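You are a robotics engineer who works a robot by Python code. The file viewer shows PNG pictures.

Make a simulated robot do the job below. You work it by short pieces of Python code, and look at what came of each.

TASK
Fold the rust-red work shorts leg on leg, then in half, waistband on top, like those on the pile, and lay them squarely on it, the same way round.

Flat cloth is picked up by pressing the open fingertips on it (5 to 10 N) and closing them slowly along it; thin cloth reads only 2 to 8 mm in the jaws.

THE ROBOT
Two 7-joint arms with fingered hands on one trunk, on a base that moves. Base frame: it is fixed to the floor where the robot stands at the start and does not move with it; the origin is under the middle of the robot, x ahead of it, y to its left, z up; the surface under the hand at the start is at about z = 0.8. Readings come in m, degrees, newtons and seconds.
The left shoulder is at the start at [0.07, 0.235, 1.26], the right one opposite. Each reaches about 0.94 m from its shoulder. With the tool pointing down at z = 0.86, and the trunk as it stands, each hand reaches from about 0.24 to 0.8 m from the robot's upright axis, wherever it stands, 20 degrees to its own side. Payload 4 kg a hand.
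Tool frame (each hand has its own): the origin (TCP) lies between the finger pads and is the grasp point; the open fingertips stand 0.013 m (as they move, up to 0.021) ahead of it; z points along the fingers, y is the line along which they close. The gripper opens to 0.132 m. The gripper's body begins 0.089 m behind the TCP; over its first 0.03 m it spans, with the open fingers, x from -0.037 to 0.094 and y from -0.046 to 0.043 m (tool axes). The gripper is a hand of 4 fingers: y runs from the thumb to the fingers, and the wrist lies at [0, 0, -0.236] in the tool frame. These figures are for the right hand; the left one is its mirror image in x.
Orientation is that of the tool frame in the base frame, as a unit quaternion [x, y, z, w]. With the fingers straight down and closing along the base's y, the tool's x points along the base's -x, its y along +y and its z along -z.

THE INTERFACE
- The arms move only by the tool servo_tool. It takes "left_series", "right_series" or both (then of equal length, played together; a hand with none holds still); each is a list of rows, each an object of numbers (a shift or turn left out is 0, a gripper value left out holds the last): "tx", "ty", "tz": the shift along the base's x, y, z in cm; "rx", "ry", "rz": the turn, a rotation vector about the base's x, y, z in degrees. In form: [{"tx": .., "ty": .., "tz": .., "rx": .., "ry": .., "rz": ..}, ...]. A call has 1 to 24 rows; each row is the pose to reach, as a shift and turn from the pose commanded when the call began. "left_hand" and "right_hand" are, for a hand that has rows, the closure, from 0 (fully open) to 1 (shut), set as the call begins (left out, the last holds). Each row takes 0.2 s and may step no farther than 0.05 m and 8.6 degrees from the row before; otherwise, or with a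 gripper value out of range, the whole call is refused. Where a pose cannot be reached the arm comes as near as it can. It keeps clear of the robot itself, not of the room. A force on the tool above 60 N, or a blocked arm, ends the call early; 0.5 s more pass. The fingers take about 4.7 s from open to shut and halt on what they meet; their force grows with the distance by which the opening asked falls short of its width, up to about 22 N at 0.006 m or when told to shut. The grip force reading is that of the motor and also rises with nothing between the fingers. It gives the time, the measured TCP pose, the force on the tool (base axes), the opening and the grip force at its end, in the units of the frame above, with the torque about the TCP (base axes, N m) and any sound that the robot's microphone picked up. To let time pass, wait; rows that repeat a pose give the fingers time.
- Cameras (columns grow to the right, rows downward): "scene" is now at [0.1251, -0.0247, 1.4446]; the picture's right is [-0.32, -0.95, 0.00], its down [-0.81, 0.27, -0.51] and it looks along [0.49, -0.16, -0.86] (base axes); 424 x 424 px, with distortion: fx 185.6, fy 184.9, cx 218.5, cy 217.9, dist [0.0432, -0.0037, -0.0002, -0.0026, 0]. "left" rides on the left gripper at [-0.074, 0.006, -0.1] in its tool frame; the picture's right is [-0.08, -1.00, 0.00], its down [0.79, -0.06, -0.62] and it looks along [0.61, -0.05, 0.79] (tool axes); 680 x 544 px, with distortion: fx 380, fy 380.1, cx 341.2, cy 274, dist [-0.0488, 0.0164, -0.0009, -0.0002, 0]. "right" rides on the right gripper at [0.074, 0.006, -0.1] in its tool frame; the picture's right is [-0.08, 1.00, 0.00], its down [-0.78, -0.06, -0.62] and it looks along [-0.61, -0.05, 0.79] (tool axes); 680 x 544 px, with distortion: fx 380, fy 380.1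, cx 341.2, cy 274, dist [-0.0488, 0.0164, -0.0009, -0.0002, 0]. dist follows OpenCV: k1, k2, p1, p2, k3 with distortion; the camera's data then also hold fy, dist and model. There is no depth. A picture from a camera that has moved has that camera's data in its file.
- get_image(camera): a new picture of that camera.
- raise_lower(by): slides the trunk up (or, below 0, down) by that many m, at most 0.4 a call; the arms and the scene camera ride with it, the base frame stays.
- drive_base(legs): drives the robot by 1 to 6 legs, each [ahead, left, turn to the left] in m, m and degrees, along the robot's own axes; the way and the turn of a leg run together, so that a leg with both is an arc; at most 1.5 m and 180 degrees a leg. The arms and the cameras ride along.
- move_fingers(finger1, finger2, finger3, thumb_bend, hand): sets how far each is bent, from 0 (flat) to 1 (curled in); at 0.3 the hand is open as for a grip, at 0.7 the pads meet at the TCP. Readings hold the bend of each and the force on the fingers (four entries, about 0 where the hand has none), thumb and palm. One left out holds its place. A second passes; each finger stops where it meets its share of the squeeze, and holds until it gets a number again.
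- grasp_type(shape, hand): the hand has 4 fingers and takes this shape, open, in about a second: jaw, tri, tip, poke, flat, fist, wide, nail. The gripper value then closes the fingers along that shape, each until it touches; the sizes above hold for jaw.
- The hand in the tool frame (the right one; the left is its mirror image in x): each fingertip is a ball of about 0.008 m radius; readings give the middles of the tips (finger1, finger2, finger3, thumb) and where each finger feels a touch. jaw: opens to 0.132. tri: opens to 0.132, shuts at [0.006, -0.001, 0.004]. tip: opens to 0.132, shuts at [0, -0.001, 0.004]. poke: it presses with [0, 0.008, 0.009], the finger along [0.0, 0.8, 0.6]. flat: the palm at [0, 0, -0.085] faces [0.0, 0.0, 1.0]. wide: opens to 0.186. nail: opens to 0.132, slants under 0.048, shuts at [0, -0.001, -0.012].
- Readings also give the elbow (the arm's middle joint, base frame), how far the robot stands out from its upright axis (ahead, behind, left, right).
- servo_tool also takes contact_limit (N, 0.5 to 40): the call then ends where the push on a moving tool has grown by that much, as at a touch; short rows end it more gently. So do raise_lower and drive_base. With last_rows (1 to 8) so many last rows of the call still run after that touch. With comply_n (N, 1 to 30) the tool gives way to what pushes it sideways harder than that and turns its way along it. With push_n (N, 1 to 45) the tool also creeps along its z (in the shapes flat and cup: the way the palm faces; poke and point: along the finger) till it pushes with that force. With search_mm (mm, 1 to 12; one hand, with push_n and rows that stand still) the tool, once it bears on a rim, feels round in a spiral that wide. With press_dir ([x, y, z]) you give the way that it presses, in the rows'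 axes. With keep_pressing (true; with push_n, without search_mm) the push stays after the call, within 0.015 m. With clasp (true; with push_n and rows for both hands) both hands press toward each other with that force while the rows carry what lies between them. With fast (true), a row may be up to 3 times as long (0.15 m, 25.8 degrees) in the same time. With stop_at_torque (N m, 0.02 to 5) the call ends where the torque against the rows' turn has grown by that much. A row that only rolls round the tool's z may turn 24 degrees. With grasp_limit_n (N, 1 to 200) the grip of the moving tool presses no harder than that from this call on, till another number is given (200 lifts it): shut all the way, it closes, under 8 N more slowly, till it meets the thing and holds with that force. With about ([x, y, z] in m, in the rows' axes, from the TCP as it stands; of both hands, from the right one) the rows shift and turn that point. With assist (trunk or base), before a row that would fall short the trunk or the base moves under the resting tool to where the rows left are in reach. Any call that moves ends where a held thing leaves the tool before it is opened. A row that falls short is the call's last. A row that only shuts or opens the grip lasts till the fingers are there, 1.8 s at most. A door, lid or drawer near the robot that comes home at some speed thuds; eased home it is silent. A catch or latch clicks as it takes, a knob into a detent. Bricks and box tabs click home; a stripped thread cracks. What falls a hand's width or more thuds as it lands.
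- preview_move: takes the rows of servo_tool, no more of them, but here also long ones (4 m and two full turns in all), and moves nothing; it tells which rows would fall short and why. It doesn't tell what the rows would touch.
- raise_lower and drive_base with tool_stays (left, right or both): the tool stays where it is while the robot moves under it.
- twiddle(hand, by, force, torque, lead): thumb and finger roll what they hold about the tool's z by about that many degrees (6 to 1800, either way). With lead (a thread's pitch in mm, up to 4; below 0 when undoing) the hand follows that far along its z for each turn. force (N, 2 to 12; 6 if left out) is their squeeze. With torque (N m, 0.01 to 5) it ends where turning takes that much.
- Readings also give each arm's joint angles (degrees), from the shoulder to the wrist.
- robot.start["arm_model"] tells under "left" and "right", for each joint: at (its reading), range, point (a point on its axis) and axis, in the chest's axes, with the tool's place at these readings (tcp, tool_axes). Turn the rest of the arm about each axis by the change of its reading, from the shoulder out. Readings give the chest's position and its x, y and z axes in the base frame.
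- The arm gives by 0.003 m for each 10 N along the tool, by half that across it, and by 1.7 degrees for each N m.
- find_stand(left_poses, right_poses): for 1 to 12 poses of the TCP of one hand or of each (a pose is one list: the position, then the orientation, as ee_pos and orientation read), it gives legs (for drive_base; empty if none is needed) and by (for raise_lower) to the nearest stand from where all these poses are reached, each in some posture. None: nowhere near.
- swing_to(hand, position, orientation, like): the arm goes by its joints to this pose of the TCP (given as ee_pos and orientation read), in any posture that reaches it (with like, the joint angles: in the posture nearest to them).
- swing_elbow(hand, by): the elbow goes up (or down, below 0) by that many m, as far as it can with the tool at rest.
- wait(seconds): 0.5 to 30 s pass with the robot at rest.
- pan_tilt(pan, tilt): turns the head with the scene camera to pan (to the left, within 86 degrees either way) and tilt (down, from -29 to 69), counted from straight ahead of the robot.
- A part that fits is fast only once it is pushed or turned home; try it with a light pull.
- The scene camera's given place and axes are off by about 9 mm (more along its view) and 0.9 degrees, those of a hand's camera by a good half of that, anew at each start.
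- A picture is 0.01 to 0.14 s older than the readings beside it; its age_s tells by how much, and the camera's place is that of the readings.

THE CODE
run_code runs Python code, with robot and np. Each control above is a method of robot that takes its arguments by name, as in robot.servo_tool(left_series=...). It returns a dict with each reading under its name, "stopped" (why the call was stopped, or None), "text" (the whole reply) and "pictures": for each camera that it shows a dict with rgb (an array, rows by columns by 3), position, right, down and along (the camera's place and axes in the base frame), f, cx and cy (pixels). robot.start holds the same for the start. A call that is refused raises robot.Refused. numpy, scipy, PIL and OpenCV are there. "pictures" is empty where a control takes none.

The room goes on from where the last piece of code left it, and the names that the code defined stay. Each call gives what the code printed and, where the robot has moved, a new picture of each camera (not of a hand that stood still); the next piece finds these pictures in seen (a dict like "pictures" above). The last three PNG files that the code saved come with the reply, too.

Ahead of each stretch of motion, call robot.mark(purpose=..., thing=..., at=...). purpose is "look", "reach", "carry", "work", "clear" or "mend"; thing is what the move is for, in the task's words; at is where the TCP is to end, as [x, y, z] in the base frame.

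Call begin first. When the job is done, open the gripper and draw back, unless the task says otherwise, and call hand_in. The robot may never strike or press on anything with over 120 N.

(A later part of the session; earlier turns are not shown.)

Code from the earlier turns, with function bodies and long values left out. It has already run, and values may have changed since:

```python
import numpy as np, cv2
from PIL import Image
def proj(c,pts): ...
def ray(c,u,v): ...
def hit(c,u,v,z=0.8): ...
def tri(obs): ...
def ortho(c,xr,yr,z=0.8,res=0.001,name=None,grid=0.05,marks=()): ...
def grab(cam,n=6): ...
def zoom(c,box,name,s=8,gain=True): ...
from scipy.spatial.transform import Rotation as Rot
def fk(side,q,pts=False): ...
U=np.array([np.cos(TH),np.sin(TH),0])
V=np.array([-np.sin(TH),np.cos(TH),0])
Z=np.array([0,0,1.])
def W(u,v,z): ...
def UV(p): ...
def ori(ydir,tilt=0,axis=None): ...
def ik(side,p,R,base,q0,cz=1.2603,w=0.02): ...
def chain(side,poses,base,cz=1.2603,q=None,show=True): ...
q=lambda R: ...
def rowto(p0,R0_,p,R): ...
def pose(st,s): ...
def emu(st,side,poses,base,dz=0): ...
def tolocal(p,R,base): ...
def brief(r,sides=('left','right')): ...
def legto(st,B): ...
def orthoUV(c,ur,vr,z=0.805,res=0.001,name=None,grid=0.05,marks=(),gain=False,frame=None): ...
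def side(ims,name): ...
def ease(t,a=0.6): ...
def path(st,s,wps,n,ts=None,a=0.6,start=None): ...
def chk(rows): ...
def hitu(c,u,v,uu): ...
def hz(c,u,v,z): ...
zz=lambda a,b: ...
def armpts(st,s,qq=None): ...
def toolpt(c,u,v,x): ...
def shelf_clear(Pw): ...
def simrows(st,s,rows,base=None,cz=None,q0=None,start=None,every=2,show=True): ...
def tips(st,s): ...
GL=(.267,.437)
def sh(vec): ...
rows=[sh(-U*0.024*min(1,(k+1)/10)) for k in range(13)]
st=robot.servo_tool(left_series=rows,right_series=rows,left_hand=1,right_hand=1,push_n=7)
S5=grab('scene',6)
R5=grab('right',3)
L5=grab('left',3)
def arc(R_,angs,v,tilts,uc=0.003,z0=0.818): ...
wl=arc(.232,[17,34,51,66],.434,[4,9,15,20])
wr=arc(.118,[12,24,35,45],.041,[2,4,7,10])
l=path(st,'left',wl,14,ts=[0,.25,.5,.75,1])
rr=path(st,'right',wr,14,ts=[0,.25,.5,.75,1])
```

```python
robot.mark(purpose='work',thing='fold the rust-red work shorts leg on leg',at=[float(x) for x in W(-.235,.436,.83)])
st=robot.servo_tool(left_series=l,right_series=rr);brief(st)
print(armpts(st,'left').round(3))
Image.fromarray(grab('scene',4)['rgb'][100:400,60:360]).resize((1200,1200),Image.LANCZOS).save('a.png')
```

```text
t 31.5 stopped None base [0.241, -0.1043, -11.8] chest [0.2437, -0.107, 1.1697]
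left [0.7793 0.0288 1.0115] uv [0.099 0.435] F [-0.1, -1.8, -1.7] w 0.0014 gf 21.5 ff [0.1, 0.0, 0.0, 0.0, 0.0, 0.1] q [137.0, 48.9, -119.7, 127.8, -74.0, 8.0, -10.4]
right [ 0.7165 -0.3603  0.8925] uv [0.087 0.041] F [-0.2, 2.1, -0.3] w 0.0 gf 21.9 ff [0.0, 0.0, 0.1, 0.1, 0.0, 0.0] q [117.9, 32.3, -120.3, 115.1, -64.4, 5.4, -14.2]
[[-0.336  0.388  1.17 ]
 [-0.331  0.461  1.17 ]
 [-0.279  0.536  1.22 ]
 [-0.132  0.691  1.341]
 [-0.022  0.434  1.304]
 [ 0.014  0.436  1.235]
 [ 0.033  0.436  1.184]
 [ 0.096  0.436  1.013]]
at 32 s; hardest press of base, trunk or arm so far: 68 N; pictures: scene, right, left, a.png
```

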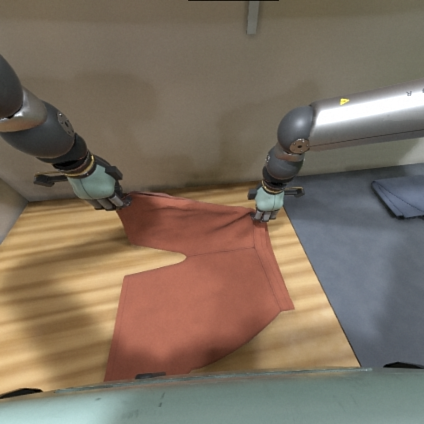

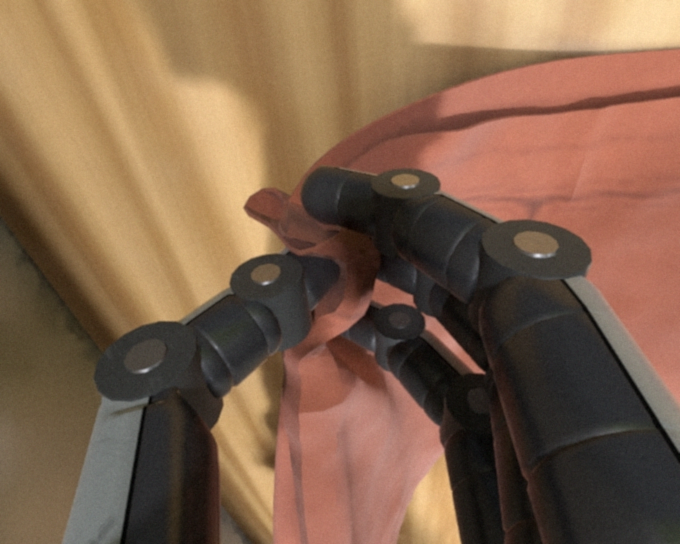

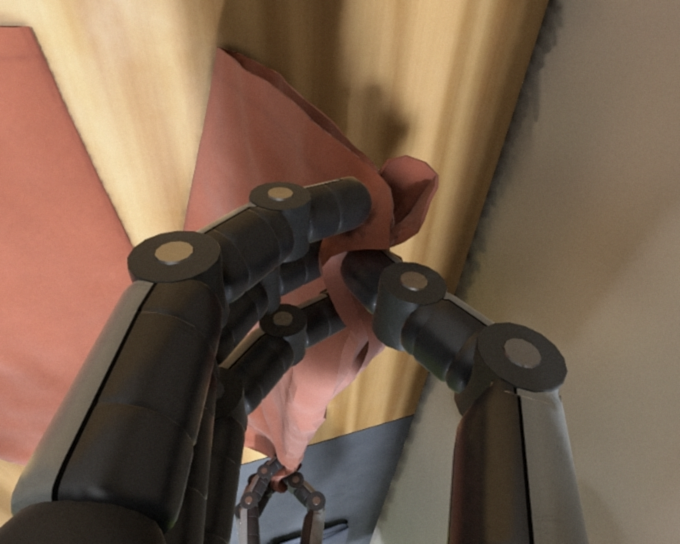

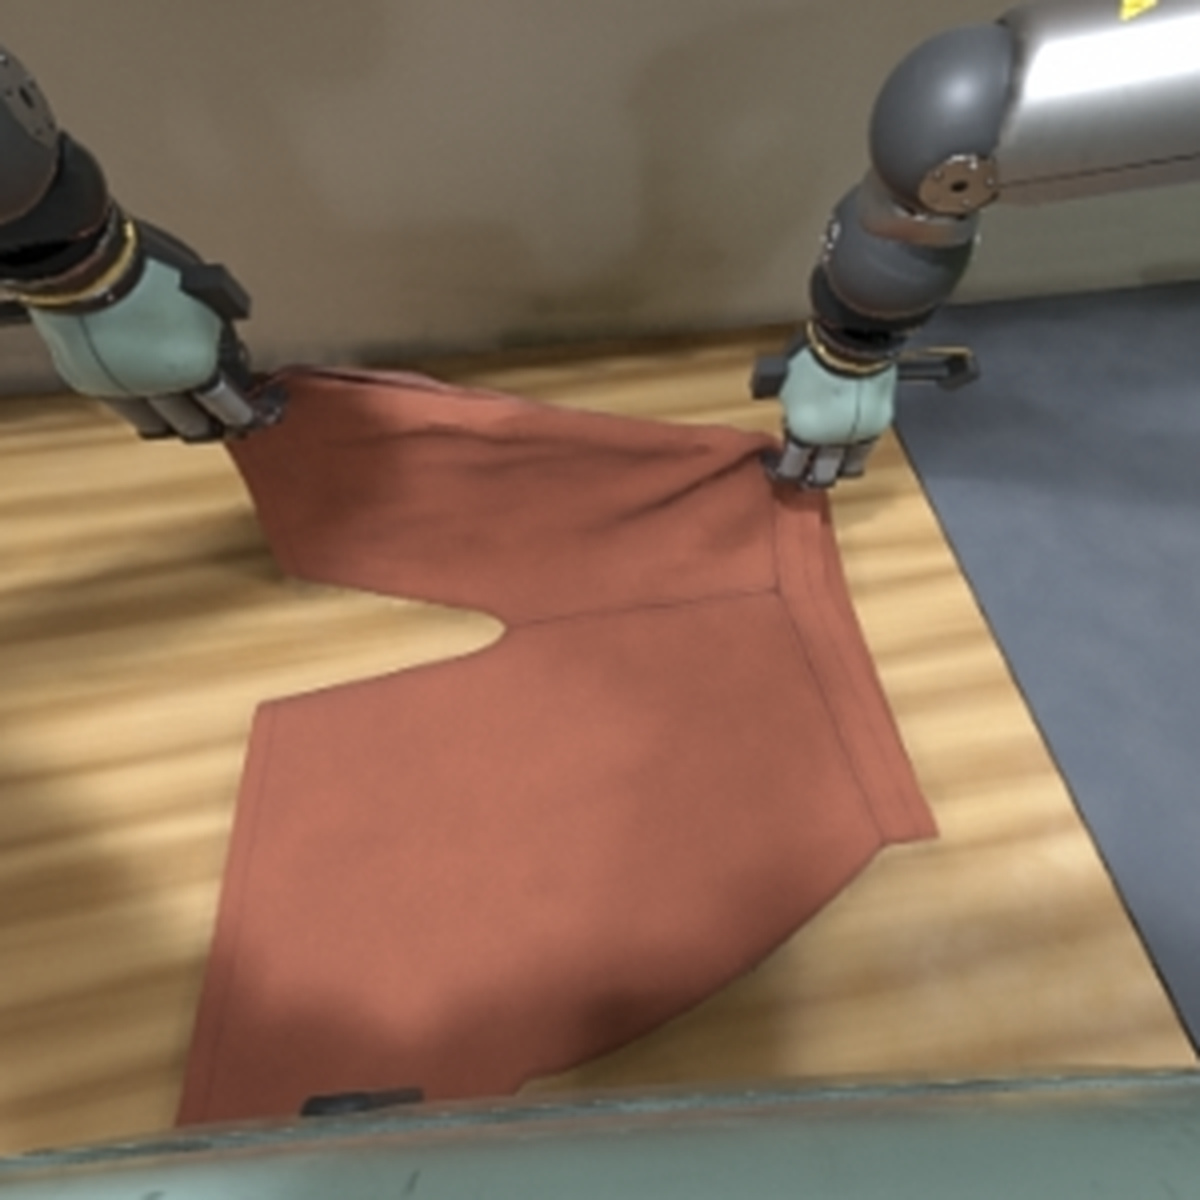

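```python
L6=grab('left',3)
def legd(st,d):
    ax=st['chest axes'][0];h=np.arctan2(ax[1],ax[0]);v=Rot.from_euler('z',-h).apply(d);return [float(v[0]),float(v[1]),0.0]
st=robot.drive_base(legs=[legd(st,-0.17*U)]);brief(st)
S7=grab('scene',6);L7=grab('left',3);R7=grab('right',3)
Image.fromarray(S7['rgb'][100:400,60:360]).resize((1200,1200),Image.LANCZOS).save('a.png')
orthoUV(S7,(-.38,.4),(-.08,.55),name='b.png',marks=tips(st,'left')+tips(st,'right'));
```

```text
t 34.1 stopped None base [0.0718, -0.0835, -11.7] chest [0.0791, -0.086, 1.1697]
left [0.6146 0.05   1.0113] uv [-0.067  0.434] F [0.2, -1.6, -2.0] w 0.0014 gf 22.2 ff [0.0, 0.0, 0.0, 0.0, 0.0, 0.0] q [136.9, 48.8, -119.7, 127.7, -74.0, 8.1, -10.6]
right [ 0.552  -0.3393  0.8924] uv [-0.078  0.04 ] F [0.3, 2.2, 0.2] w 0.0 gf 22.3 ff [0.0, 0.0, 0.0, 0.0, 0.1, 0.1] q [117.9, 32.3, -120.3, 115.1, -64.4, 5.5, -14.3]
at 35 s; hardest press of base, trunk or arm so far: 68 N; pictures: scene, right, left, a.png, b.png
```

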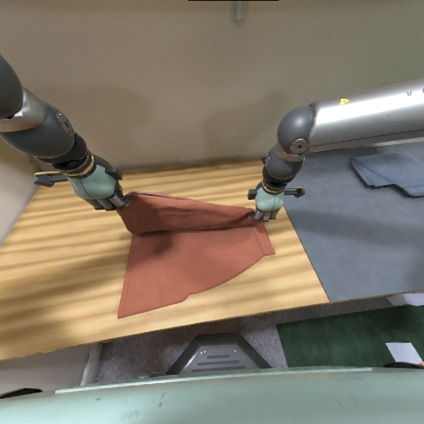

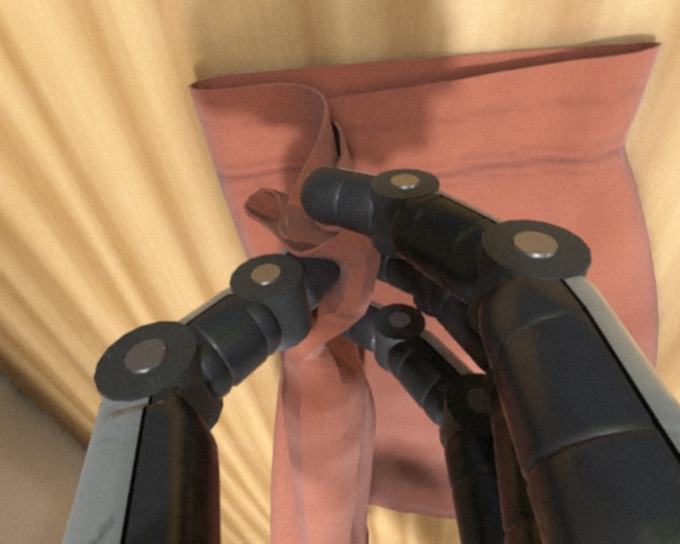

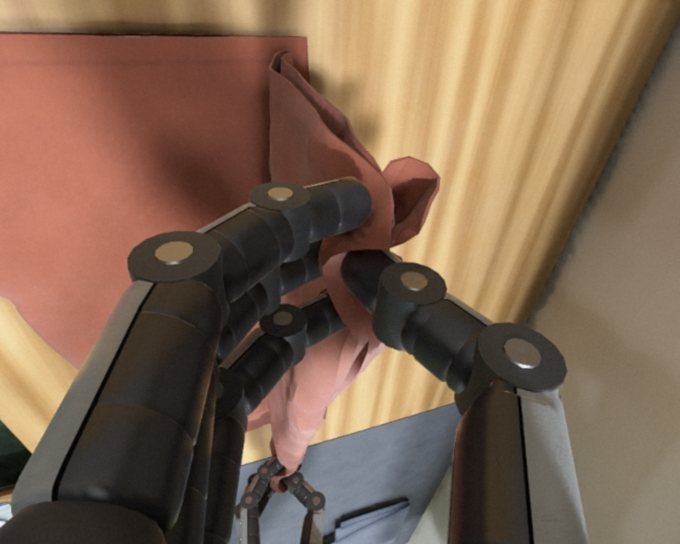

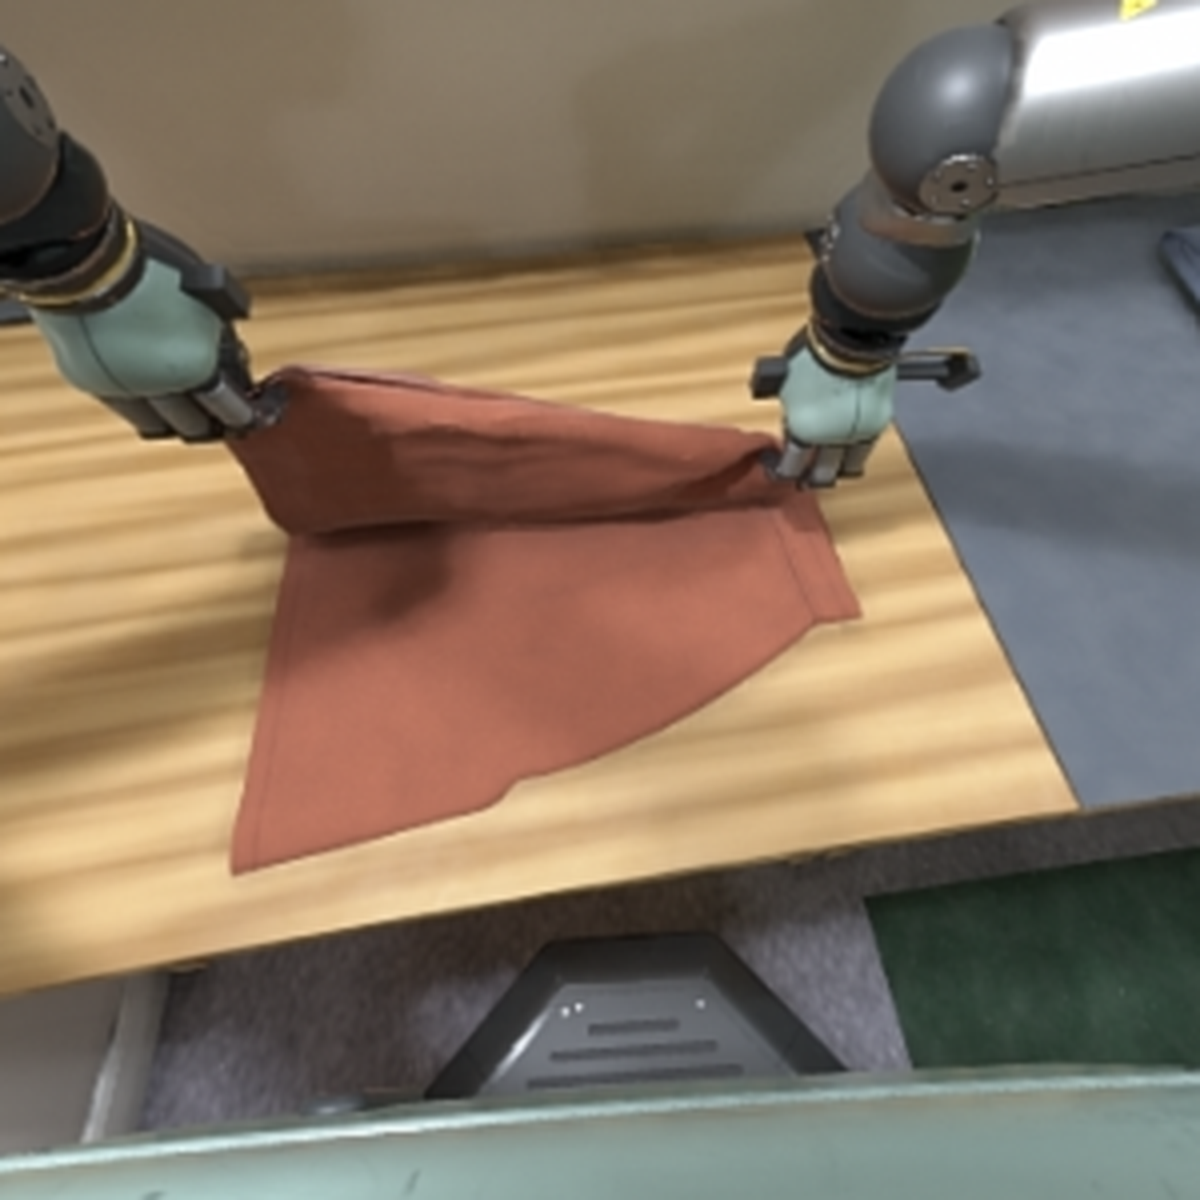

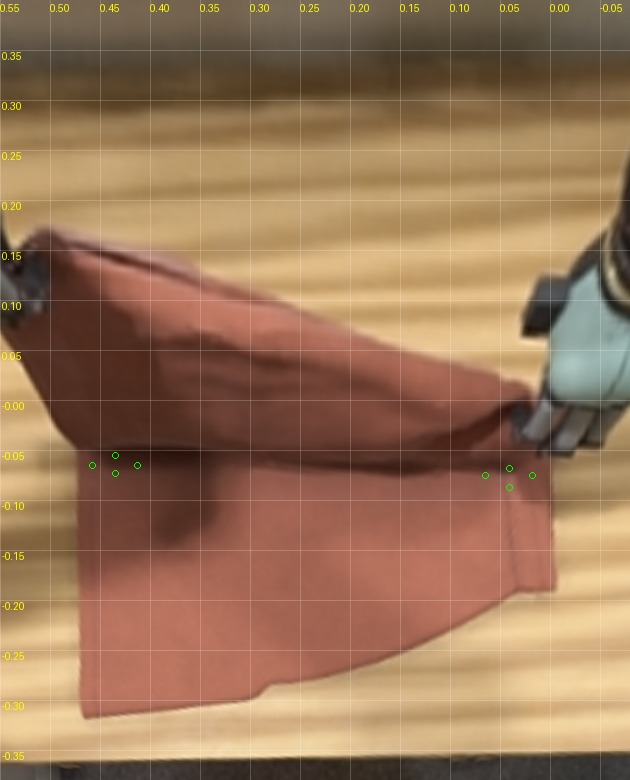

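```python
side([orthoUV(L7,(-.35,.1),(.2,.55),res=0.0006,grid=0.02),orthoUV(R7,(-.35,.1),(-.05,.3),res=0.0006,grid=0.02)],'a.png')
for u,v in [(190,86),(661,43),(625,150)]:print(hz(R7,u,v,0.806).round(3))
for u,v in [(307,37),(283,52),(0,33)]:print(hz(L7,u,v,0.806).round(3))
zoom(L7,(230,330,450,544),'b.png',5)
zoom(R7,(200,60,440,544),'c.png',3)
```

```text
[0.009 0.001 0.806]
[-0.193 -0.007  0.806]
[-0.194  0.035  0.806]
[-0.023  0.475  0.806]
[-0.04   0.465  0.806]
[-0.204  0.472  0.806]
at 35 s; hardest press of base, trunk or arm so far: 68 N; pictures: a.png, b.png, c.png
```

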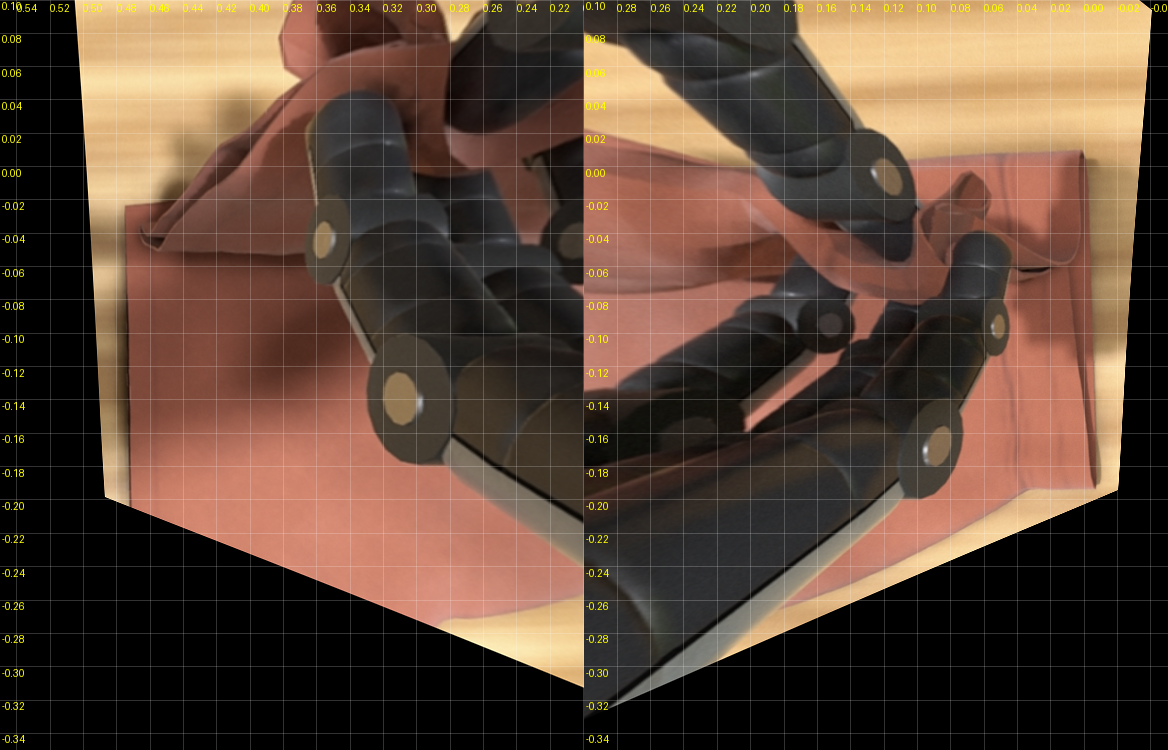

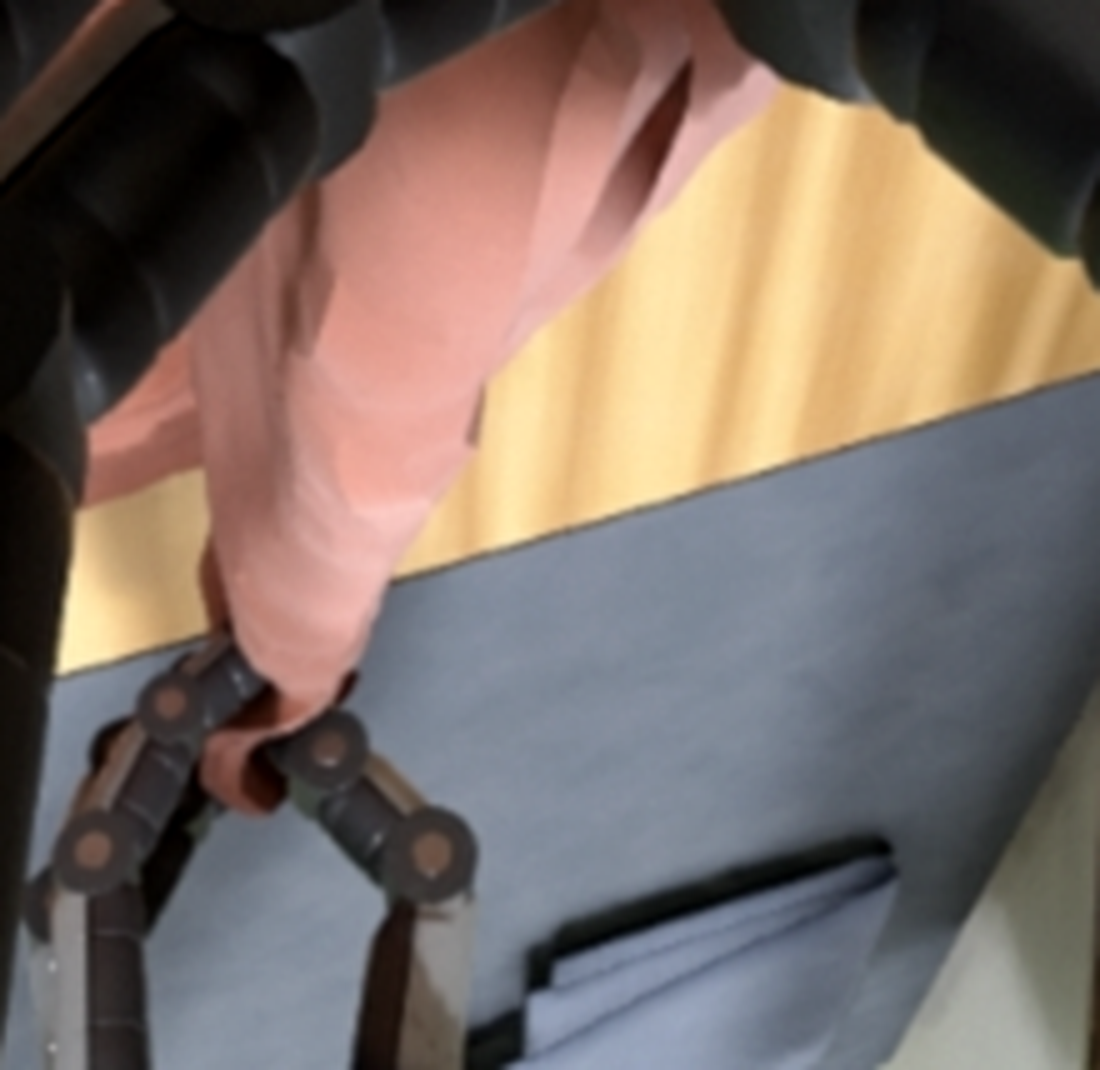

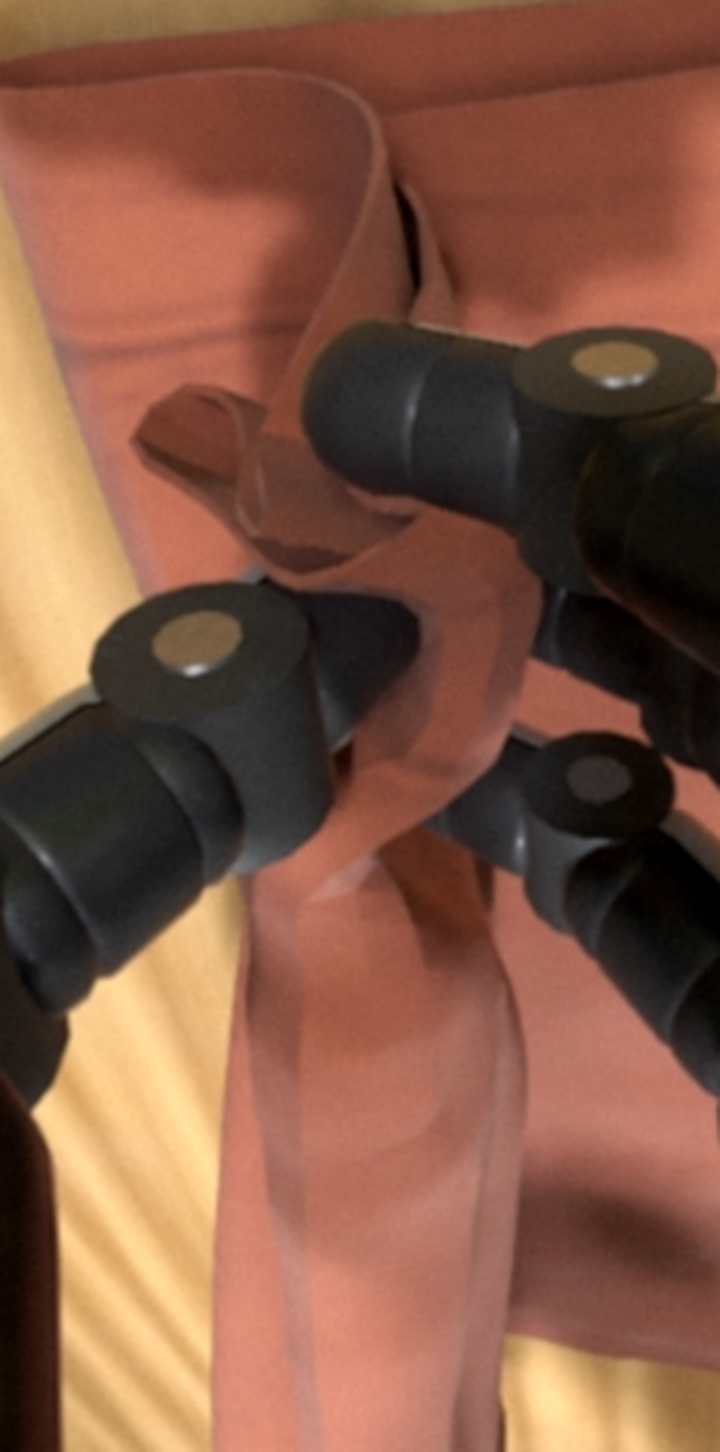

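```python
l=path(st,'left',[(W(-.145,.434,.925),ori(-U,12,-V)),(W(-.232,.435,.830),ori(-U))],14,ts=[0,.5,1])
rr=path(st,'right',[(W(-.098,.041,.862),ori(-U,6,-V)),(W(-.120,.041,.830),ori(-U))],14,ts=[0,.5,1])
print(chk(l),chk(rr));simrows(st,'left',l,every=4)
pv=robot.preview_move(left_series=l,right_series=rr)['text'];print(pv)
if pv.startswith('every'):
    st=robot.servo_tool(left_series=l,right_series=rr);brief(st)
    S8=grab('scene',6);L8=grab('left',3);R8=grab('right',3)
    Image.fromarray(S8['rgb'][150:350,80:320]).resize((1200,1000),Image.LANCZOS).save('a.png')
    side([orthoUV(c,(-.38,.1),(-.08,.55),marks=tips(st,'left')+tips(st,'right')) for c in (S8,L8,R8)],'b.png')
```

```text
(np.float64(2.35), np.float64(2.29)) (np.float64(0.72), np.float64(1.14))
left 0 [-0.072  0.434  1.005] [ 137.   48. -122.  128.  -72.    8.  -10.] e 0.000 elb [-0.3   0.69  1.34] w5 [-0.19  0.43  1.3 ] clear 0.177
left 4 [-0.115  0.434  0.958] [ 133.   50. -122.  134.  -72.    6.   -6.] e 0.000 elb [-0.29  0.69  1.32] w5 [-0.2   0.43  1.26] clear 0.210
left 8 [-0.176  0.434  0.89 ] [ 123.   51. -123.  140.  -71.    1.   -1.] e 0.000 elb [-0.27  0.7   1.29] w5 [-0.22  0.43  1.2 ] clear 0.245
left 12 [-0.225  0.435  0.837] [ 114.   51. -123.  142.  -70.   -3.    0.] e 0.000 elb [-0.25  0.7   1.25] w5 [-0.23  0.43  1.15] clear 0.246
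left 13 [-0.232  0.435  0.83 ] [ 112.   51. -123.  142.  -70.   -3.    0.] e 0.000 elb [-0.25  0.7   1.24] w5 [-0.23  0.43  1.14] clear 0.247
every row is in reach
left fingertips at the last pose, as now bent (base frame): [[0.455, 0.095, 0.827], [0.441, 0.074, 0.823], [0.448, 0.05, 0.826], [0.462, 0.071, 0.828]]
right fingertips at the last pose, as now bent (base frame): [[0.511, -0.356, 0.829], [0.5, -0.332, 0.824], [0.515, -0.31, 0.826], [0.52, -0.334, 0.827]]
t 37.7 stopped None base [0.0719, -0.0835, -11.7] chest [0.0793, -0.0858, 1.169]
left [0.4513 0.0717 0.8297] uv [-0.232  0.435] F [0.5, -3.3, -0.2] w 0.0011 gf 22.2 ff [0.0, 0.1, 0.0, 0.0, 0.0, 0.0] q [114.3, 50.7, -125.4, 142.6, -68.3, -3.3, 0.8]
right [ 0.5112 -0.3322  0.8301] uv [-0.12   0.042] F [-0.8, 2.4, -0.1] w 0.0 gf 21.9 ff [0.0, 0.1, 0.0, 0.1, 0.0, 0.0] q [110.6, 30.8, -122.1, 113.4, -63.6, 7.8, -14.8]
at 38 s; hardest press of base, trunk or arm so far: 68 N; pictures: scene, right, left, a.png, b.png
```

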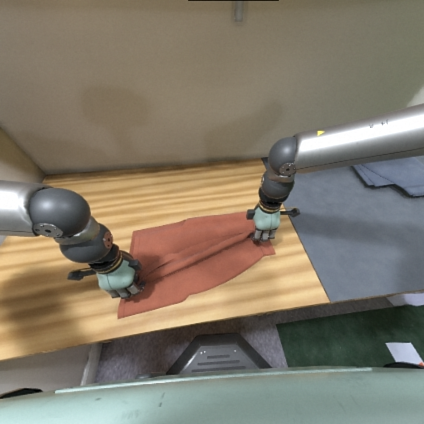

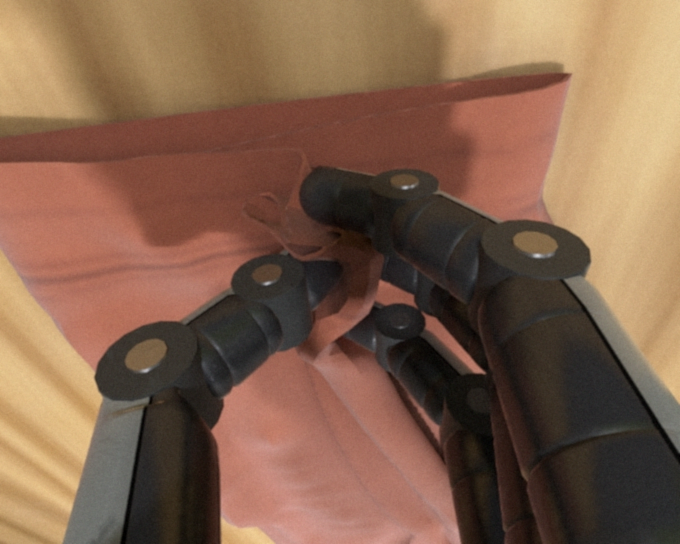

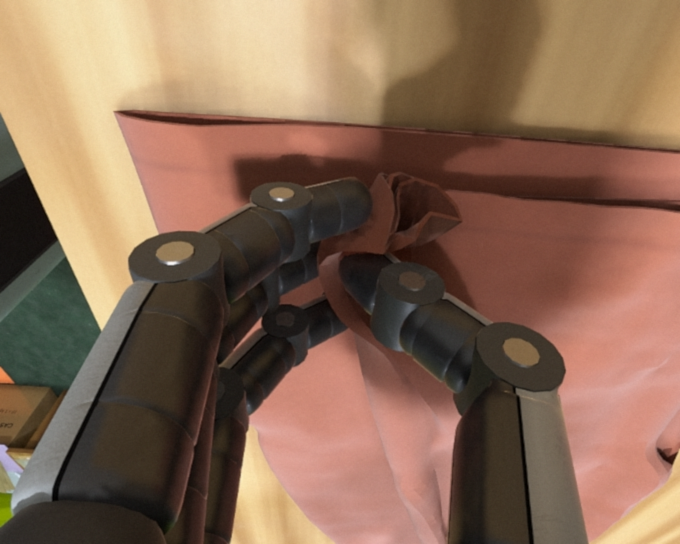

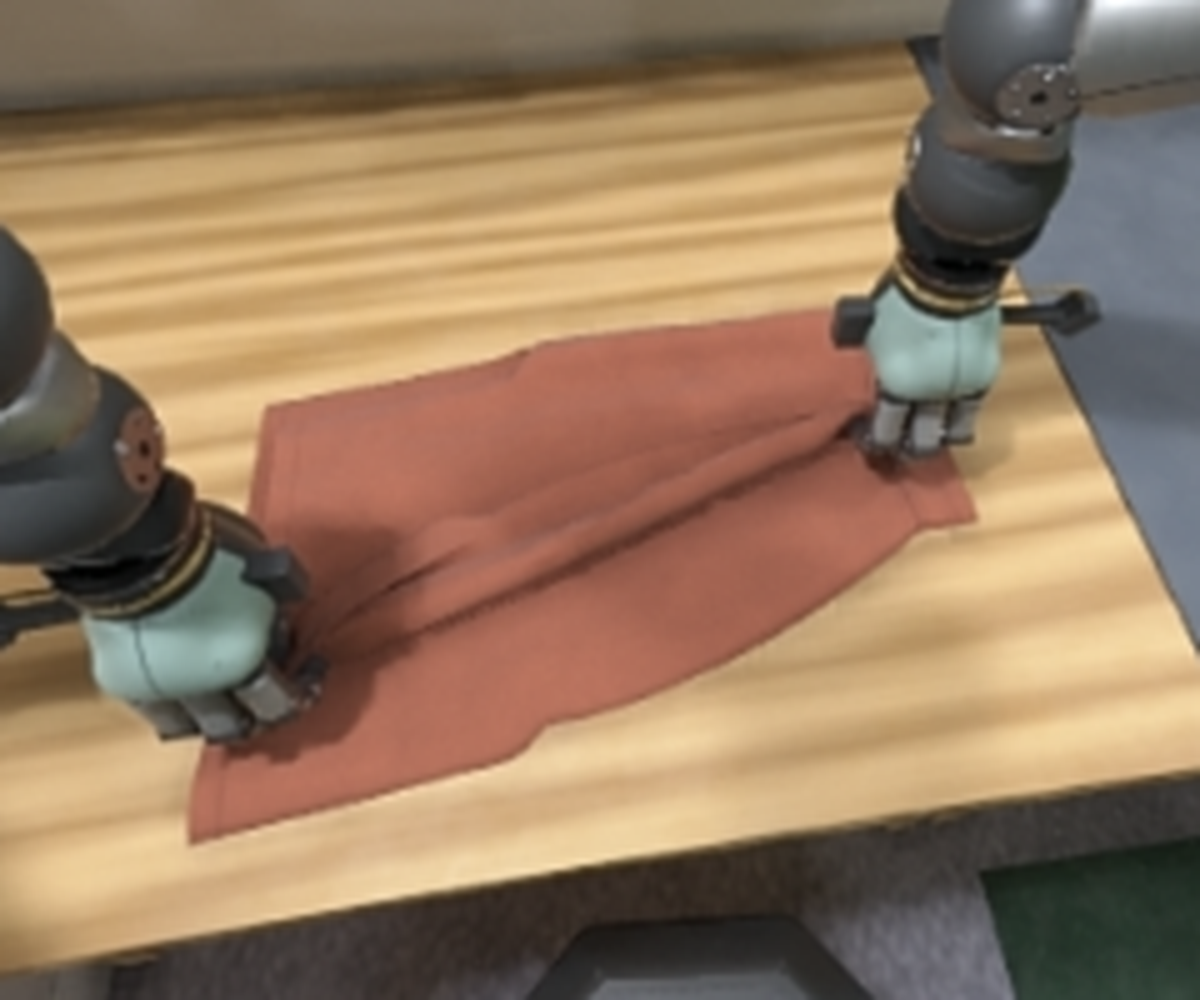

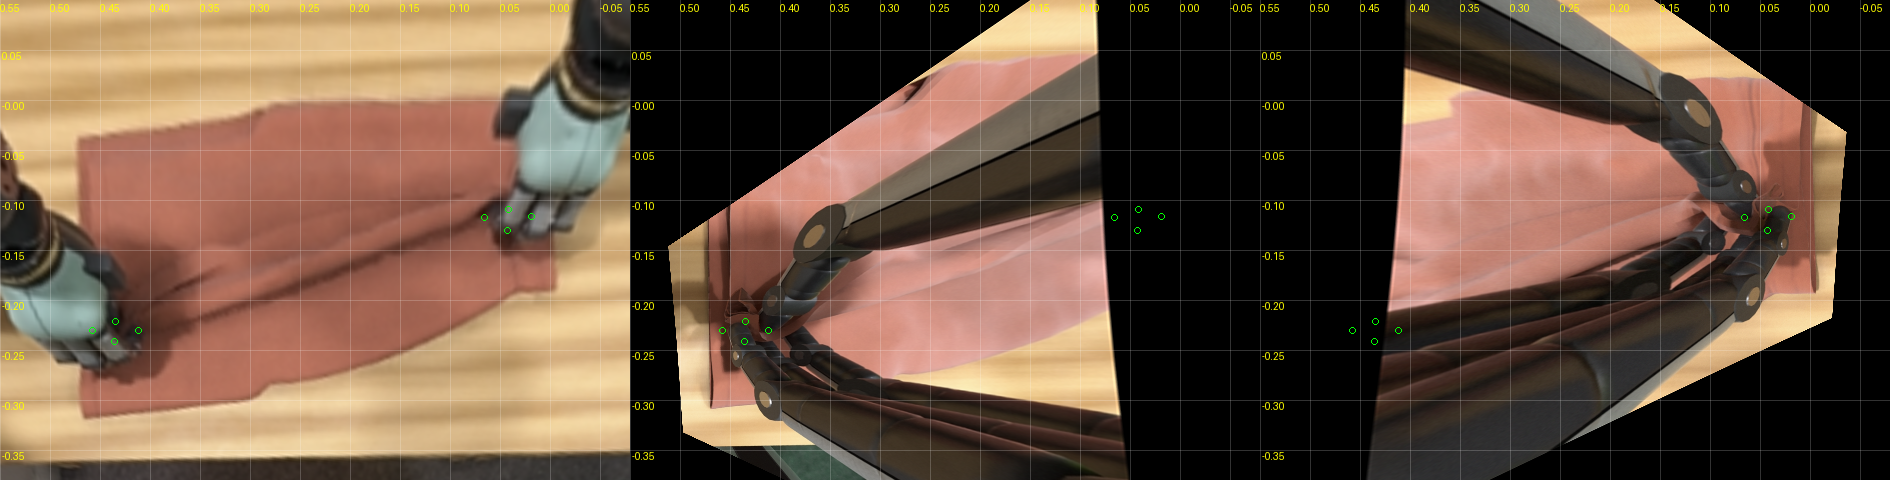

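```python
def tiltrows(st,s,pts):
    p0,R0_=pose(st,s);return [rowto(p0,R0_,p,R) for p,R in pts]
def relpath(st,s,n=10,op=0.05,dz=-0.002,tl=5,dv=0):
    p0,R0_=pose(st,s);out=[]
    for k in range(1,n+1):
        t=np.clip((k-1)/(n-1),0,1)
        out.append((p0-U*(op/2)*t+Z*(dz*min(1,k/3)+0.035*np.sin(np.radians(tl))*t)+V*dv*t,ori(-U,-tl*t,-V)))
    return tiltrows(st,s,out)
l=relpath(st,'left');rr=relpath(st,'right')
pv=robot.preview_move(left_series=l,right_series=rr)['text'];print(pv)
if pv.startswith('every'):
    robot.mark(purpose='work',thing='let the pinched edge of the shorts fall outward',at=[float(x) for x in W(-.257,.435,.831)])
    st=robot.servo_tool(left_series=l,right_series=rr,left_hand=0.62,right_hand=0.62);brief(st)
    S9=grab('scene',6);L9=grab('left',3);R9=grab('right',3)
    Image.fromarray(S9['rgb'][150:350,80:320]).resize((1200,1000),Image.LANCZOS).save('a.png')
    print(np.round(tips(st,'left'),4),np.round(tips(st,'right'),4))
```

```text
every row is in reach
left fingertips at the last pose, as now bent (base frame): [[0.43, 0.098, 0.828], [0.415, 0.077, 0.825], [0.424, 0.053, 0.827], [0.436, 0.074, 0.829]]
right fingertips at the last pose, as now bent (base frame): [[0.486, -0.353, 0.83], [0.474, -0.328, 0.826], [0.49, -0.307, 0.827], [0.495, -0.331, 0.827]]
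t 40.1 stopped None base [0.0719, -0.0835, -11.7] chest [0.0793, -0.0858, 1.1701]
left [0.4268 0.0755 0.8308] uv [-0.257  0.435] F [0.2, -0.3, -0.3] w 0.0503 gf 0.1 ff [0.1, 0.1, 0.0, 0.0, 0.1, 0.0] q [113.8, 51.1, -125.0, 143.5, -68.6, 1.0, 1.1]
right [ 0.4861 -0.3289  0.831 ] uv [-0.145  0.042] F [0.0, 0.0, 0.0] w 0.0497 gf 0.1 ff [0.0, 0.0, 0.0, 0.0, 0.0, 0.1] q [111.0, 30.3, -122.7, 114.1, -64.5, 12.5, -14.0]
[[-0.2897  0.4584  0.8288]
 [-0.2899  0.435   0.8286]
 [-0.2903  0.4122  0.8273]
 [-0.2222  0.4353  0.8239]] [[-0.1791  0.0193  0.8285]
 [-0.1789  0.0414  0.8282]
 [-0.1789  0.0643  0.8287]
 [-0.1106  0.0422  0.8242]]
at 40 s; hardest press of base, trunk or arm so far: 68 N; pictures: scene, right, left, a.png
```

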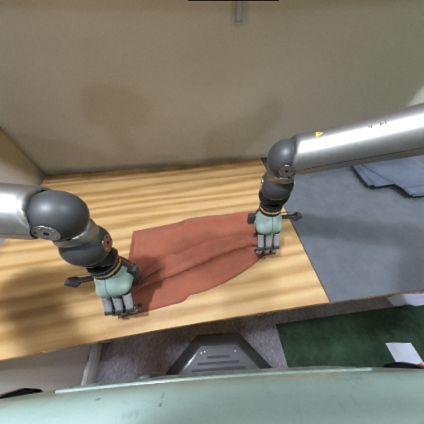

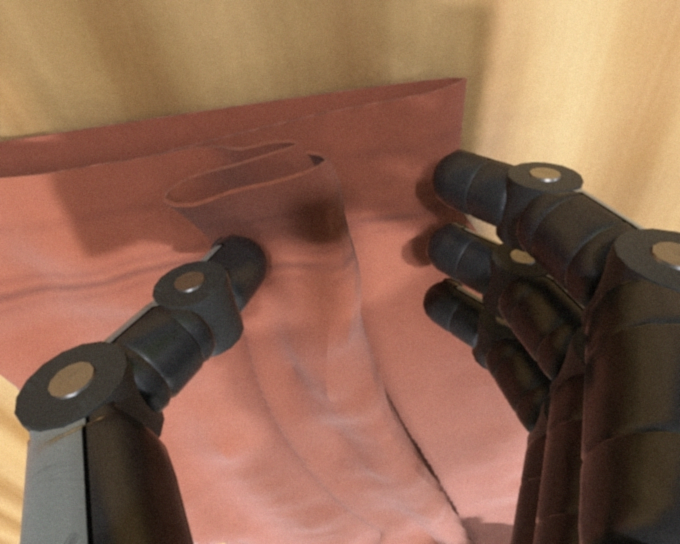

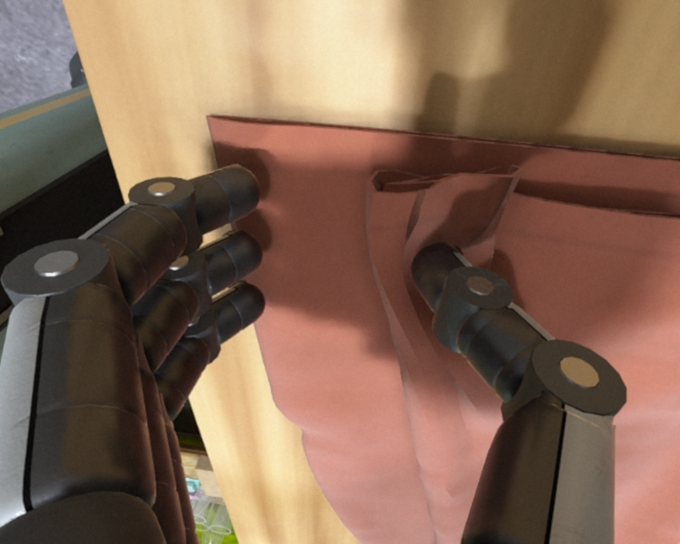

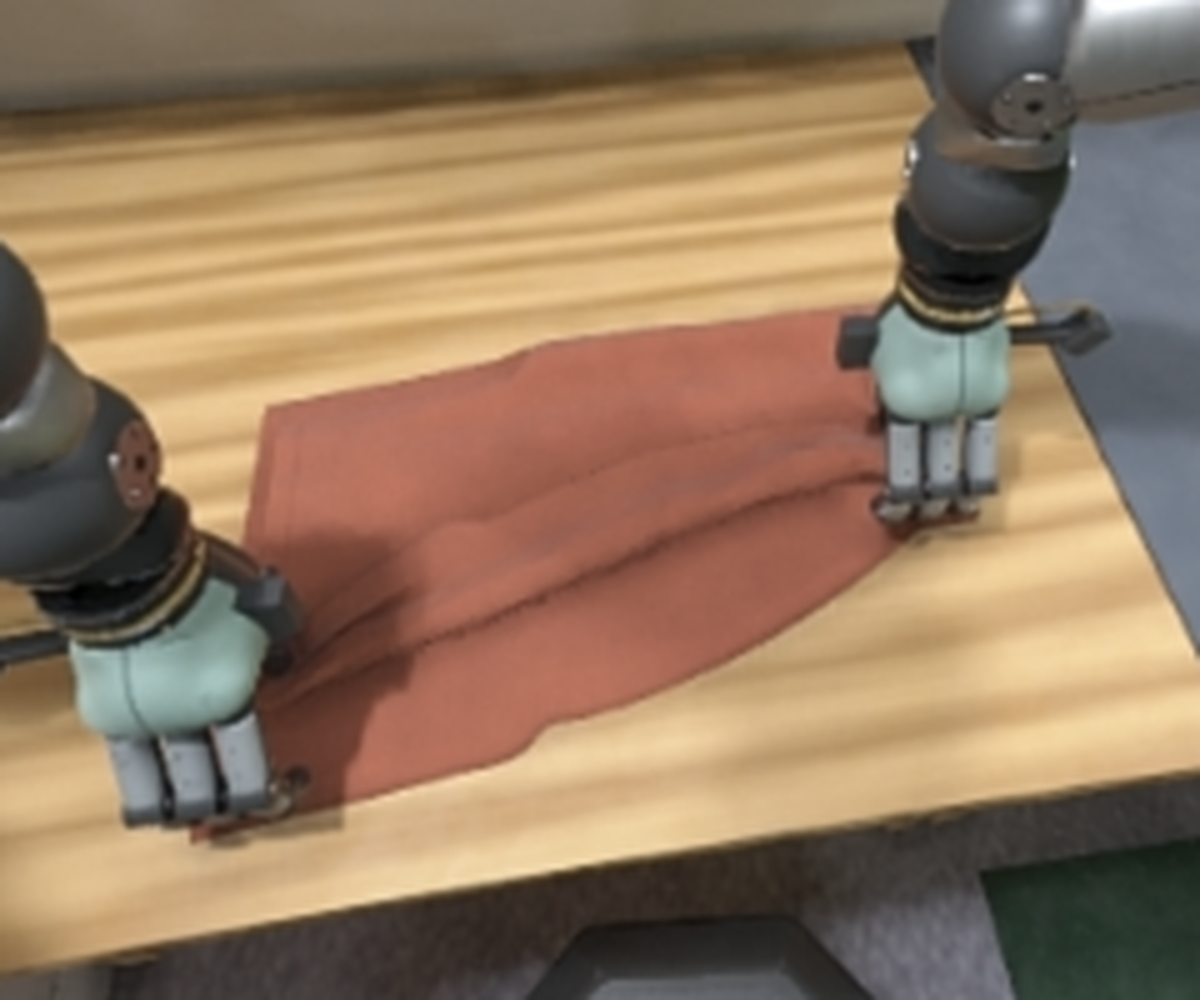

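```python
def thumbpath(st,s,du,dv,z1,tl0,tl1,n):
    p0,R0_=pose(st,s);th=np.array(st[s+'_fingertips'][3]);t0=p0+R0_@th;out=[]
    for k in range(1,n+1):
        t=ease(k/n,0.3);R=ori(-U,-(tl0+(tl1-tl0)*t),-V)
        tp=t0+U*du*t+V*dv*t;tp[2]=t0[2]+(z1-t0[2])*min(1,k/2)
        out.append((tp-R@th,R))
    return tiltrows(st,s,out)
l=thumbpath(st,'left',-.075,.012,.8195,5,19,14);rr=thumbpath(st,'right',-.075,-.008,.8195,5,10,14)
pv=robot.preview_move(left_series=l,right_series=rr)['text'];print(pv)
if pv.startswith('every'):
    robot.mark(purpose='work',thing='stroke the turned-back edge of the shorts flat',at=[float(x) for x in W(-.33,.447,.835)])
    st=robot.servo_tool(left_series=l,right_series=rr);brief(st)
    S9=grab('scene',6);L9=grab('left',3);R9=grab('right',3)
    Image.fromarray(S9['rgb'][150:350,80:320]).resize((1200,1000),Image.LANCZOS).save('a.png')
    print(np.round(tips(st,'left'),4),np.round(tips(st,'right'),4))
```

```text
left hand would fall short: row 9, 10, 11, 12, 13, 14 (row 9: joint 4, 5 at its end (1 is at the shoulder); short by 0.007 m and 1.0 degrees; the last pose is in reach with the trunk moved by 0.05 m; with assist the robot looks for a place from which the rows are in reach)
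left fingertips at the last pose, as now bent (base frame): [[0.326, 0.124, 0.841], [0.323, 0.101, 0.841], [0.32, 0.078, 0.84], [0.387, 0.093, 0.82]]
right fingertips at the last pose, as now bent (base frame): [[0.375, -0.346, 0.829], [0.378, -0.323, 0.83], [0.381, -0.301, 0.83], [0.444, -0.332, 0.819]]
at 40 s; hardest press of base, trunk or arm so far: 68 N; pictures: scene
```

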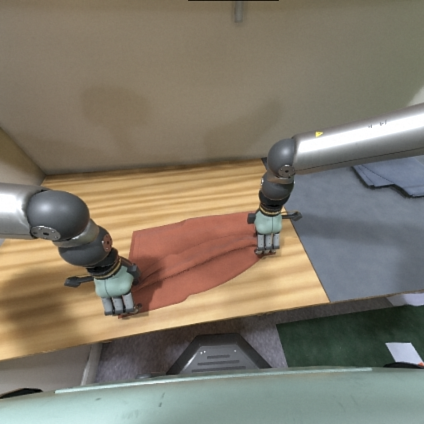

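```python
for tl in (24,28,32):
    l=thumbpath(st,'left',-.075,.012,.8195,5,tl,14)
    pv=robot.preview_move(left_series=l,right_series=rr)['text'];print(tl,pv)
    if pv.startswith('every'):break
if pv.startswith('every'):
    robot.mark(purpose='work',thing='stroke the turned-back edge of the shorts flat',at=[float(x) for x in W(-.33,.447,.835)])
    st=robot.servo_tool(left_series=l,right_series=rr);brief(st)
    S9=grab('scene',6);L9=grab('left',3);R9=grab('right',3)
    Image.fromarray(S9['rgb'][150:350,80:320]).resize((1200,1000),Image.LANCZOS).save('a.png')
    print(np.round(tips(st,'left'),4),np.round(tips(st,'right'),4))
```

```text
24 every row is in reach
left fingertips at the last pose, as now bent (base frame): [[0.328, 0.124, 0.846], [0.325, 0.101, 0.846], [0.322, 0.078, 0.846], [0.387, 0.093, 0.82]]
right fingertips at the last pose, as now bent (base frame): [[0.375, -0.346, 0.829], [0.378, -0.323, 0.83], [0.381, -0.301, 0.83], [0.444, -0.332, 0.819]]
t 43.3 stopped None base [0.0719, -0.0835, -11.7] chest [0.0788, -0.0859, 1.169]
left [0.3575 0.0964 0.8376] uv [-0.328  0.447] F [-0.2, -0.8, -0.3] w 0.0498 gf 0.0 ff [0.0, 0.1, 0.0, 0.1, 0.0, 0.0] q [112.7, 53.2, -126.8, 141.9, -69.0, 18.0, -2.4]
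right [ 0.4115 -0.3281  0.8299] uv [-0.219  0.033] F [0.9, 0.0, 1.8] w 0.05 gf 0.1 ff [0.0, 0.0, 0.1, 0.1, 0.1, 0.1] q [110.9, 35.3, -121.7, 125.3, -66.1, 12.6, -8.7]
[[-0.3602  0.4698  0.8463]
 [-0.3603  0.4464  0.8463]
 [-0.3609  0.4236  0.8452]
 [-0.2977  0.4471  0.8199]] [[-0.2532  0.0103  0.8303]
 [-0.2531  0.0324  0.8299]
 [-0.253   0.0553  0.8305]
 [-0.1853  0.0334  0.8203]]
at 43 s; hardest press of base, trunk or arm so far: 68 N; pictures: scene, right, left, a.png
```

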